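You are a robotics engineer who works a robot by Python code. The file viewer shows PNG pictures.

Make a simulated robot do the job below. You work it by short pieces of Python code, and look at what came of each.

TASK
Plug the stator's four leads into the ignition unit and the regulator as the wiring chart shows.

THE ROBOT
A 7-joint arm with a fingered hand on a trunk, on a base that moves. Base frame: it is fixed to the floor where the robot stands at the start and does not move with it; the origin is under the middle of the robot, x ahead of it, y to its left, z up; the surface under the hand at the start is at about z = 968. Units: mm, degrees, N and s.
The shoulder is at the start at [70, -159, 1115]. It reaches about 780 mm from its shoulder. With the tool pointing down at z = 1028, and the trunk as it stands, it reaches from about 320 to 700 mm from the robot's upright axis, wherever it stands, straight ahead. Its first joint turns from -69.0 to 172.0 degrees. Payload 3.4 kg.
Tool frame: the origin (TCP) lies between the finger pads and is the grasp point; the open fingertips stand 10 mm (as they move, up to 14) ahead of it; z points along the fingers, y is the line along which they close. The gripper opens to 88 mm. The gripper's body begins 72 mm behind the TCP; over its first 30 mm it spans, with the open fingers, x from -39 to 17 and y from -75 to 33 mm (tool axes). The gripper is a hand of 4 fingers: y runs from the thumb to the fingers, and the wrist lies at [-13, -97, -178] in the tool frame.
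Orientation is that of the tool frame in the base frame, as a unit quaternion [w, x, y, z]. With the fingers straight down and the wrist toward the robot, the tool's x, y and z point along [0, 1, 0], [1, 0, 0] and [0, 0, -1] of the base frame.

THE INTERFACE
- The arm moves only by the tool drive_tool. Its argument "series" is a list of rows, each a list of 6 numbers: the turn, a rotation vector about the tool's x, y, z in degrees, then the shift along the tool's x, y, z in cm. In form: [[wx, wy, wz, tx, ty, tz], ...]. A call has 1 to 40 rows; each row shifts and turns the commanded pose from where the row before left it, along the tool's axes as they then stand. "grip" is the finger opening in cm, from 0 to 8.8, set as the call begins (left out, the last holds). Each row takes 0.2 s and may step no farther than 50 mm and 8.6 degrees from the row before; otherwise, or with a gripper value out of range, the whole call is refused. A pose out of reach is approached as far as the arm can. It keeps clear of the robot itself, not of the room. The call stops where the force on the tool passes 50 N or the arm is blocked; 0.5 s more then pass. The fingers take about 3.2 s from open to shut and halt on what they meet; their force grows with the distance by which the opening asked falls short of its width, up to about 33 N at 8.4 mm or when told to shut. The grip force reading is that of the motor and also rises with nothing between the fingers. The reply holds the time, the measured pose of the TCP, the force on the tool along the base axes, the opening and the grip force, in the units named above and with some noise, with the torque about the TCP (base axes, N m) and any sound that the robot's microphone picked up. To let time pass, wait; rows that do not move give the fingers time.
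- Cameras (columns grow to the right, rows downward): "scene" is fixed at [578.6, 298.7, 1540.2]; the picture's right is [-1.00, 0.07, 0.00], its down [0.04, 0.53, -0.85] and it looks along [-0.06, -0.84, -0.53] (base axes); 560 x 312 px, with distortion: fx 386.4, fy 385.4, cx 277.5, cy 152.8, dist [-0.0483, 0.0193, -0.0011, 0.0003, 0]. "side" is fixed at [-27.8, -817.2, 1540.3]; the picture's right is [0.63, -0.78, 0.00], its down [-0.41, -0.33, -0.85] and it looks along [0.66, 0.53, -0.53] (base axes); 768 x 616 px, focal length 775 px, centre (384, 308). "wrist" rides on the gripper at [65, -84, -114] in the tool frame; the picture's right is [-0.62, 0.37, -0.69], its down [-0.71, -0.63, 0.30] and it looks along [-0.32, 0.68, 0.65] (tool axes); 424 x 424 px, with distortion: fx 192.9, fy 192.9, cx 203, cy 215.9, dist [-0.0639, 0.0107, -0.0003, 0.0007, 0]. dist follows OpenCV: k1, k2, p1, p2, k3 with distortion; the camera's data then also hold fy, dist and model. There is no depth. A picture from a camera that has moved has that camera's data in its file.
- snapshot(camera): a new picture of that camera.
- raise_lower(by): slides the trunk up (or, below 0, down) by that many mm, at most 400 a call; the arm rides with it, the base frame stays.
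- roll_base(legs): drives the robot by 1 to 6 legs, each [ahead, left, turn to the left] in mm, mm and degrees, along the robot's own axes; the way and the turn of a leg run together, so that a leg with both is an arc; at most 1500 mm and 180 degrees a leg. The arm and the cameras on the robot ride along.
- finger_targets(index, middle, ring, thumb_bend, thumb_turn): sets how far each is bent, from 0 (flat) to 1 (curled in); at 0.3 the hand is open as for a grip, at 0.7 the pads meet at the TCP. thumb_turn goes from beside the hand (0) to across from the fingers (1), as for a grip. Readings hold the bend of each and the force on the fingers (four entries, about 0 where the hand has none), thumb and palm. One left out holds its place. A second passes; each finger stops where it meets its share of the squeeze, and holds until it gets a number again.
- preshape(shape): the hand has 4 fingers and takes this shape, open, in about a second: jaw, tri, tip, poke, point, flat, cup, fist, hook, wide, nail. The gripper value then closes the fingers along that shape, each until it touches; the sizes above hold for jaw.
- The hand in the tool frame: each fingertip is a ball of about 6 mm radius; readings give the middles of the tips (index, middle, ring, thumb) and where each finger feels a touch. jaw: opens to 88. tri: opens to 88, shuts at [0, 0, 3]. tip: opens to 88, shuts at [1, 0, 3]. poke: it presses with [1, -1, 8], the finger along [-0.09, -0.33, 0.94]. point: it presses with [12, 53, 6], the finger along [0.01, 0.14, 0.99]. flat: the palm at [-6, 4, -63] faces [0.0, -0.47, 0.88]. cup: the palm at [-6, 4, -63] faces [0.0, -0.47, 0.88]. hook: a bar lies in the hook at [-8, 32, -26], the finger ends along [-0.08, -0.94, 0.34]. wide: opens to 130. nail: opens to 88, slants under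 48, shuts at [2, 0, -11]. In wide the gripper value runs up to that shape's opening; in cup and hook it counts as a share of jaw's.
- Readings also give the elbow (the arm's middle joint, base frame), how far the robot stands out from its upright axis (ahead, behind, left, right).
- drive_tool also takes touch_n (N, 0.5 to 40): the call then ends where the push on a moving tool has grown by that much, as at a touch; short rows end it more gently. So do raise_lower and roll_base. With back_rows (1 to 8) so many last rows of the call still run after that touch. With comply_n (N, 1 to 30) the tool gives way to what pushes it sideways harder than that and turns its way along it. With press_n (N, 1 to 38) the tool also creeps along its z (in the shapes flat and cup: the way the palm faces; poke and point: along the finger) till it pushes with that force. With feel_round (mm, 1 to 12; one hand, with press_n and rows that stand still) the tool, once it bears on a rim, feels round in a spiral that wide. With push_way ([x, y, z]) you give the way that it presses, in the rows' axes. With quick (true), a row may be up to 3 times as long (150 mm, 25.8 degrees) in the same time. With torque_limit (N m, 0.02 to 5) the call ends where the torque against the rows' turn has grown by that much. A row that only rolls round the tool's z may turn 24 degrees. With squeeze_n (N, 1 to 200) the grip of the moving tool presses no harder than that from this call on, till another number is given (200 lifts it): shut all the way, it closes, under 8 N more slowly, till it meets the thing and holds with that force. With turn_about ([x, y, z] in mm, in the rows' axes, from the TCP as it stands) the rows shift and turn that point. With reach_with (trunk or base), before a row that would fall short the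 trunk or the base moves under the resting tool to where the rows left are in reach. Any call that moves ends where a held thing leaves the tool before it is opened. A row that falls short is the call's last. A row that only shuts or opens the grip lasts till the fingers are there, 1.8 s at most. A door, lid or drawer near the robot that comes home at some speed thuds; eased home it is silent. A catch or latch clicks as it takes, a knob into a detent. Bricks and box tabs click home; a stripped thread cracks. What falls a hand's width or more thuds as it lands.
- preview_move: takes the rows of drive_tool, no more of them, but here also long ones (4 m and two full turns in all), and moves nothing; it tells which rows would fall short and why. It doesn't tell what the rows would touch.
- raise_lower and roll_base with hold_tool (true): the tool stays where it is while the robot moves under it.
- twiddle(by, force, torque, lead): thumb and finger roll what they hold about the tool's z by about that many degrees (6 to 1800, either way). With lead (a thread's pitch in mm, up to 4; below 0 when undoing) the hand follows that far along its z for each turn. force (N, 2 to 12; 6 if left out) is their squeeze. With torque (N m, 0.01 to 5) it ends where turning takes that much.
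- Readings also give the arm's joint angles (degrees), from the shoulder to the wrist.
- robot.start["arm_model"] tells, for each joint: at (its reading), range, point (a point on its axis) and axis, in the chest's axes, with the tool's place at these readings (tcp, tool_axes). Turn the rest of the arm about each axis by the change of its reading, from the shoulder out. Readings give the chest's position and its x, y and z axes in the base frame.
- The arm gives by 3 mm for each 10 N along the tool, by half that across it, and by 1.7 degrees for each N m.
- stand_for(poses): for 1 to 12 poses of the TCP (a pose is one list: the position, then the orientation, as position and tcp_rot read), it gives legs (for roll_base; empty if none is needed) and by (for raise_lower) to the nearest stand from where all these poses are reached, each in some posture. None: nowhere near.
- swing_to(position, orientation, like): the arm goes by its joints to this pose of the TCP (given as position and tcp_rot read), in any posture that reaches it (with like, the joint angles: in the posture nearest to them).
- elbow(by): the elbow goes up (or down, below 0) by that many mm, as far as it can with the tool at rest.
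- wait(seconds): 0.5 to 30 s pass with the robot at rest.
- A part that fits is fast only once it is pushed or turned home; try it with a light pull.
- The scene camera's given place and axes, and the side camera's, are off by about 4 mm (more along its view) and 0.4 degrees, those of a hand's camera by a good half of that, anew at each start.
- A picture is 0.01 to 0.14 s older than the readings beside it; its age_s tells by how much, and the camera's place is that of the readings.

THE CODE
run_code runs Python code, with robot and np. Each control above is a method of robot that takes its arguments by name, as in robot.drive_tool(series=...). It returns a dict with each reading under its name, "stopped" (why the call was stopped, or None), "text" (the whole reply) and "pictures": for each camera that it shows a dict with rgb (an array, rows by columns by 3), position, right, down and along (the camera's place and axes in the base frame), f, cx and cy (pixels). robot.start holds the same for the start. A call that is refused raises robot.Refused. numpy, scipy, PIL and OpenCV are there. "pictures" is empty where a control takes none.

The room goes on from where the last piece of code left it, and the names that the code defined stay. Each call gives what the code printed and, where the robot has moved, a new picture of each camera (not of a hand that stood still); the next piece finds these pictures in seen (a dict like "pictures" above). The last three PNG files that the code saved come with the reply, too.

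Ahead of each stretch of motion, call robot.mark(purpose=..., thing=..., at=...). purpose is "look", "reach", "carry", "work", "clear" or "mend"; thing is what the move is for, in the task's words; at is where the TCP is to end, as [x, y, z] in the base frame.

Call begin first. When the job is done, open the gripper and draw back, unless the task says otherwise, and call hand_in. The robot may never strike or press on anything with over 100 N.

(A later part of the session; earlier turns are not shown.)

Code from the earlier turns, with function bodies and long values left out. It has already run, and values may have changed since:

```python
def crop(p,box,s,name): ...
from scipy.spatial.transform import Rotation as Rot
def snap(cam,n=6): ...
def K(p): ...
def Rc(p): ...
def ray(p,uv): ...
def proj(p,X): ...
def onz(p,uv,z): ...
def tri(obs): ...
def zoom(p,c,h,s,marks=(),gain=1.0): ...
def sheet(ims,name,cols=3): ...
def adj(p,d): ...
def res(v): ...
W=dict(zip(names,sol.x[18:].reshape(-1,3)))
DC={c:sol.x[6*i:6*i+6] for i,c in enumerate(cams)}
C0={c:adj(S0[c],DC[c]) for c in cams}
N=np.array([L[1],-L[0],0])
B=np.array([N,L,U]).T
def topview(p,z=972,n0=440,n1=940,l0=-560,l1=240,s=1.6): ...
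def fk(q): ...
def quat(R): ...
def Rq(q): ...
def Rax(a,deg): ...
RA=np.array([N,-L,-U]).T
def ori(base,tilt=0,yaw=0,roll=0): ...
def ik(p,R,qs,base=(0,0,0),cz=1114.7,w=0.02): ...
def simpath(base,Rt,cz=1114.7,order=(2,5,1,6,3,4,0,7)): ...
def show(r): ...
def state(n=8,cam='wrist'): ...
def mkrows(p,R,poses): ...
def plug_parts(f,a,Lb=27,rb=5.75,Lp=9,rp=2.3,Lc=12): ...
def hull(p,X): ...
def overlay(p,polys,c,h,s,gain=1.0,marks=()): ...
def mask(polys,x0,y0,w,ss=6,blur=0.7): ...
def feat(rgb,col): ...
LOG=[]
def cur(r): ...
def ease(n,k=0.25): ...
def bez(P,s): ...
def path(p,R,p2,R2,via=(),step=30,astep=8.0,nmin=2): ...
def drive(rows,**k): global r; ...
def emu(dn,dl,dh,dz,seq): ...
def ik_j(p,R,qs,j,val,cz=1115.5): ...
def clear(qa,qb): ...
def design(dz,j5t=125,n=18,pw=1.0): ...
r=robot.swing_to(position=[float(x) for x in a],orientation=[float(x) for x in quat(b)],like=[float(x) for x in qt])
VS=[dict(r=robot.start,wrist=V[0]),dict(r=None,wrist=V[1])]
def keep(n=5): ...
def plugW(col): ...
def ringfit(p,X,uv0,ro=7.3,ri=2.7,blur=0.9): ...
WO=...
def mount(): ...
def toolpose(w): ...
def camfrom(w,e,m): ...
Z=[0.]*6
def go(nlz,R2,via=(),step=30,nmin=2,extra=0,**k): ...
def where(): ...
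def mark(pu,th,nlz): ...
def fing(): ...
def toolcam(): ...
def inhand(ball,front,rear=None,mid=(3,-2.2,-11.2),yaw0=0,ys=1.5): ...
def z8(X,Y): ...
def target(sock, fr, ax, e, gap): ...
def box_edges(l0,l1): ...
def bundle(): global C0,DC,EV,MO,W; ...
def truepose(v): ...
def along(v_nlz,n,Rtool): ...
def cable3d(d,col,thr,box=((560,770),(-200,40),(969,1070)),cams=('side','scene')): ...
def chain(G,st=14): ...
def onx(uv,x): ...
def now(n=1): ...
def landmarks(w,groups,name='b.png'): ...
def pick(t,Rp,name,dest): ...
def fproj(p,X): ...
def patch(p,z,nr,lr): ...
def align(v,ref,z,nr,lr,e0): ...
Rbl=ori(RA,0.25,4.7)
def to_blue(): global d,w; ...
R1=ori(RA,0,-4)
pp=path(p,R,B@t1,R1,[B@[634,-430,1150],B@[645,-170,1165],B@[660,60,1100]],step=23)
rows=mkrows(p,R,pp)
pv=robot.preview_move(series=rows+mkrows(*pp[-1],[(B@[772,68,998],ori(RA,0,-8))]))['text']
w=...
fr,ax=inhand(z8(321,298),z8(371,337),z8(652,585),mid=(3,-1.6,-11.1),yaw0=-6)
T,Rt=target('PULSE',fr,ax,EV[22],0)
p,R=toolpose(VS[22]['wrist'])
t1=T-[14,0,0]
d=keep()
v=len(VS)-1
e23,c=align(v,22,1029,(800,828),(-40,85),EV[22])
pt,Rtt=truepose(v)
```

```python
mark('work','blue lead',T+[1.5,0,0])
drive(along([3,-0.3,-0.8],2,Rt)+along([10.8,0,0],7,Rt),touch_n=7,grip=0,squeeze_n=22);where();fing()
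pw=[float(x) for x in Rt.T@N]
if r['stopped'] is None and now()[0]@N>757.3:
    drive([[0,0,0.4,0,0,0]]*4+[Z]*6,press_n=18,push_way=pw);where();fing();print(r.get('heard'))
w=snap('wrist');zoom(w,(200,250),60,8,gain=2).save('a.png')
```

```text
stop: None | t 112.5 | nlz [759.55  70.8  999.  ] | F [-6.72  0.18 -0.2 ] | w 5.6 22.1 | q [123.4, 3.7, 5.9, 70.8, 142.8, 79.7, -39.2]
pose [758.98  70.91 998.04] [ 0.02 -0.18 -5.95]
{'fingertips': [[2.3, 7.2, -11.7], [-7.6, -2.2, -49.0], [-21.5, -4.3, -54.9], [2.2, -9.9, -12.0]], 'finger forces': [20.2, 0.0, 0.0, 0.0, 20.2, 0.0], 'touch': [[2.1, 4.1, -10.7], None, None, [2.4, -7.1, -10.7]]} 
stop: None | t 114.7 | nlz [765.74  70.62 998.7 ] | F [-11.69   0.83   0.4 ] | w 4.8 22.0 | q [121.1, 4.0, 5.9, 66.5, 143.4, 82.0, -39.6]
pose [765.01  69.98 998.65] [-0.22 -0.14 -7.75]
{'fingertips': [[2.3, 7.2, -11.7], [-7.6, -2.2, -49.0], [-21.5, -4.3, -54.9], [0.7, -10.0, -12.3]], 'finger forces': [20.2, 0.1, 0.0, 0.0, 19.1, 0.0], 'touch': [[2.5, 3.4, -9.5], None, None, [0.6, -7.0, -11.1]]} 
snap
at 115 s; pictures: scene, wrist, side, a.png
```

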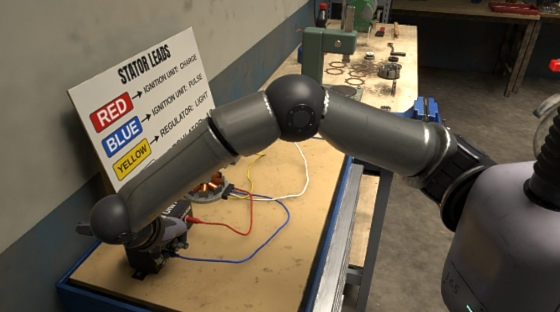

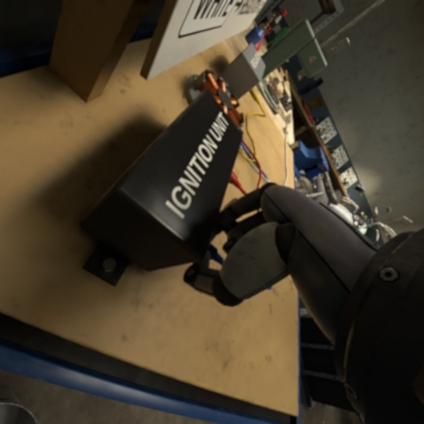

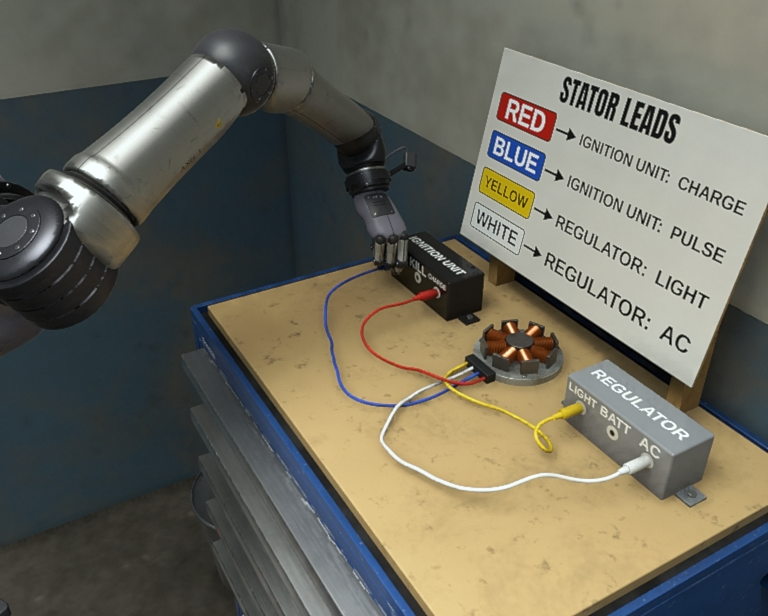

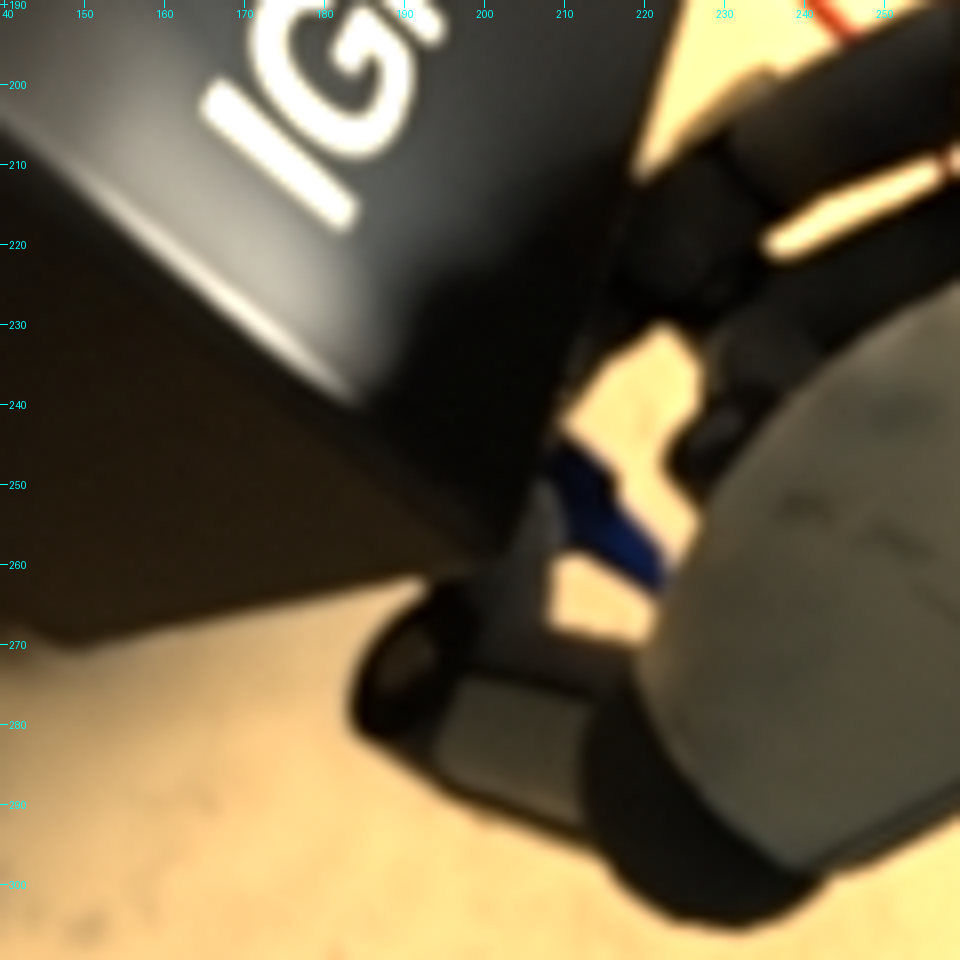

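```python
drive([Z]*6,press_n=3,push_way=[-x for x in pw]);where();print(r.get('heard'))
held=(np.array(r['force'])@N>1.8) and now()[0]@N>759
print('held',held)
if held:
    t1=[685,50,1120]
    mark('clear','blue lead',t1)
    drive([Z],grip=1.8)
    p,R=now();rows=mkrows(p,R,path(p,R,B@t1,R,[B@[758,71,1080]],step=18))
    pv=robot.preview_move(series=rows)['text'];print(pv)
    if pv.startswith('every'): drive(rows,grip=8.8)
    d=keep();c=adj(d['side'],DC['side'])
    sheet([overlay(c,[hull(c,plug_parts(W[k],N,25.5,5.25)[0])],proj(c,W[k]-N*12),26,9,gain=1.2) for k in ['PULSE','CHARGE','LIGHT','AC']],'a.png',2)
    print([x.get('heard') for x in LOG if x.get('heard')],[x['stopped'] for x in LOG if x['stopped']])
```

```text
stop: None | t 116.3 | nlz [763.75  71.04 999.7 ] | F [4.23 1.53 0.3 ] | w 4.9 22.1 | q [123.0, 3.9, 6.2, 69.7, 143.1, 80.8, -38.4]
pose [762.69  71.07 998.43] [-0.03 -0.09 -7.47]
None
held True
stop: None | t 119.2 | nlz [ 762.22   70.01 1000.4 ] | F [ 0.52 -0.23 -0.2 ] | w 18.4 0.1 | q [122.7, 4.0, 6.2, 69.3, 143.2, 81.1, -38.4]
every row is in reach
fingertips at the last pose, as now bent (base frame): [[649.0, -214.0, 1130.0], [650.0, -194.0, 1160.0], [639.0, -185.0, 1167.0], [664.0, -187.0, 1131.0]]
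stop: None | t 121.9 | nlz [ 682.17   50.46 1121.  ] | F [-0.11  0.28 -0.1 ] | w 81.7 0.0 | q [150.1, 7.3, 10.7, 93.3, 142.6, 88.1, -34.9]
['snap', 'snap', 'snap', 'snap'] []
at 124 s; pictures: scene, wrist, side, a.png
```

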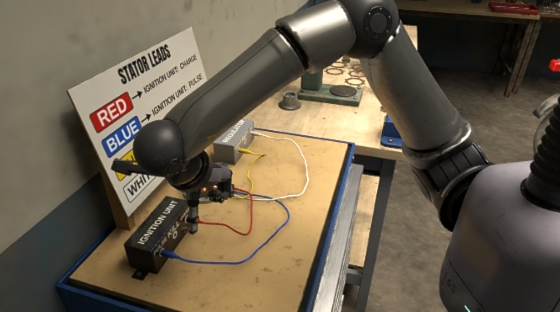

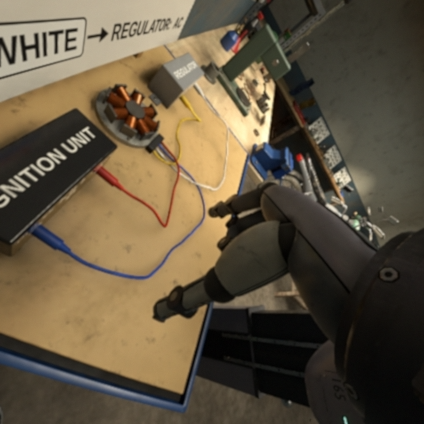

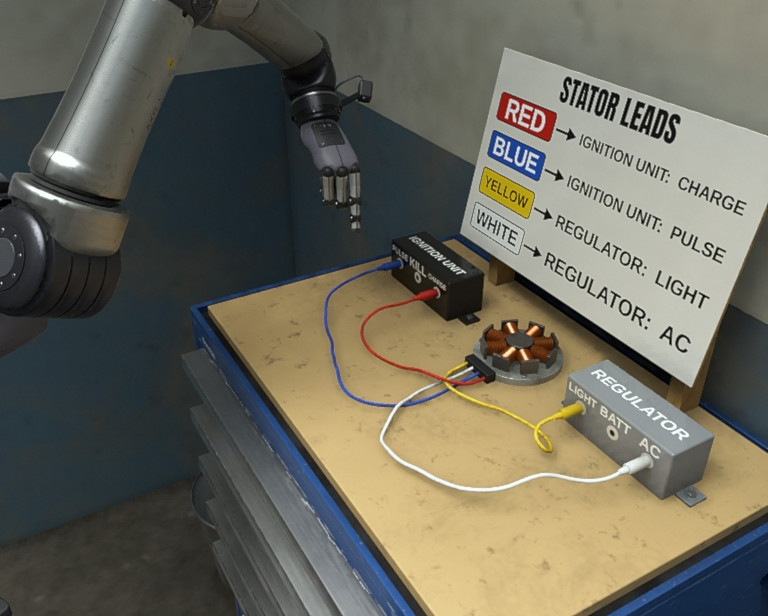

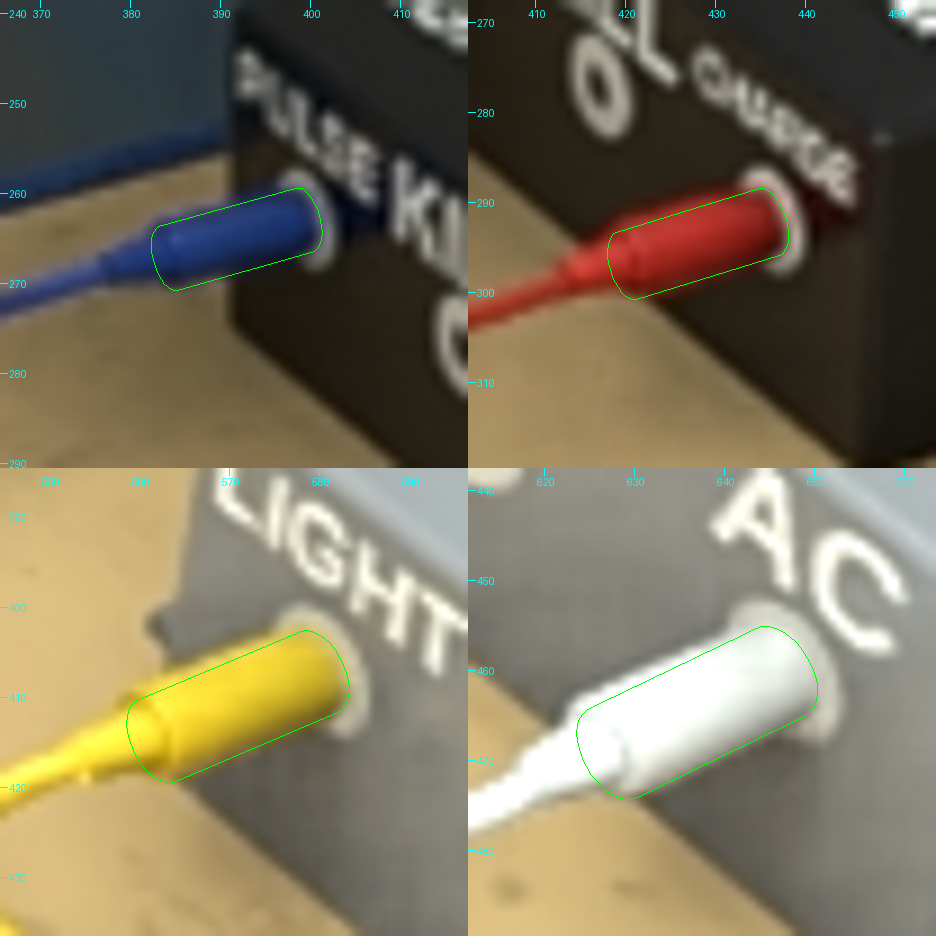

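Request:
hand_in()

```text
Handed in.
```

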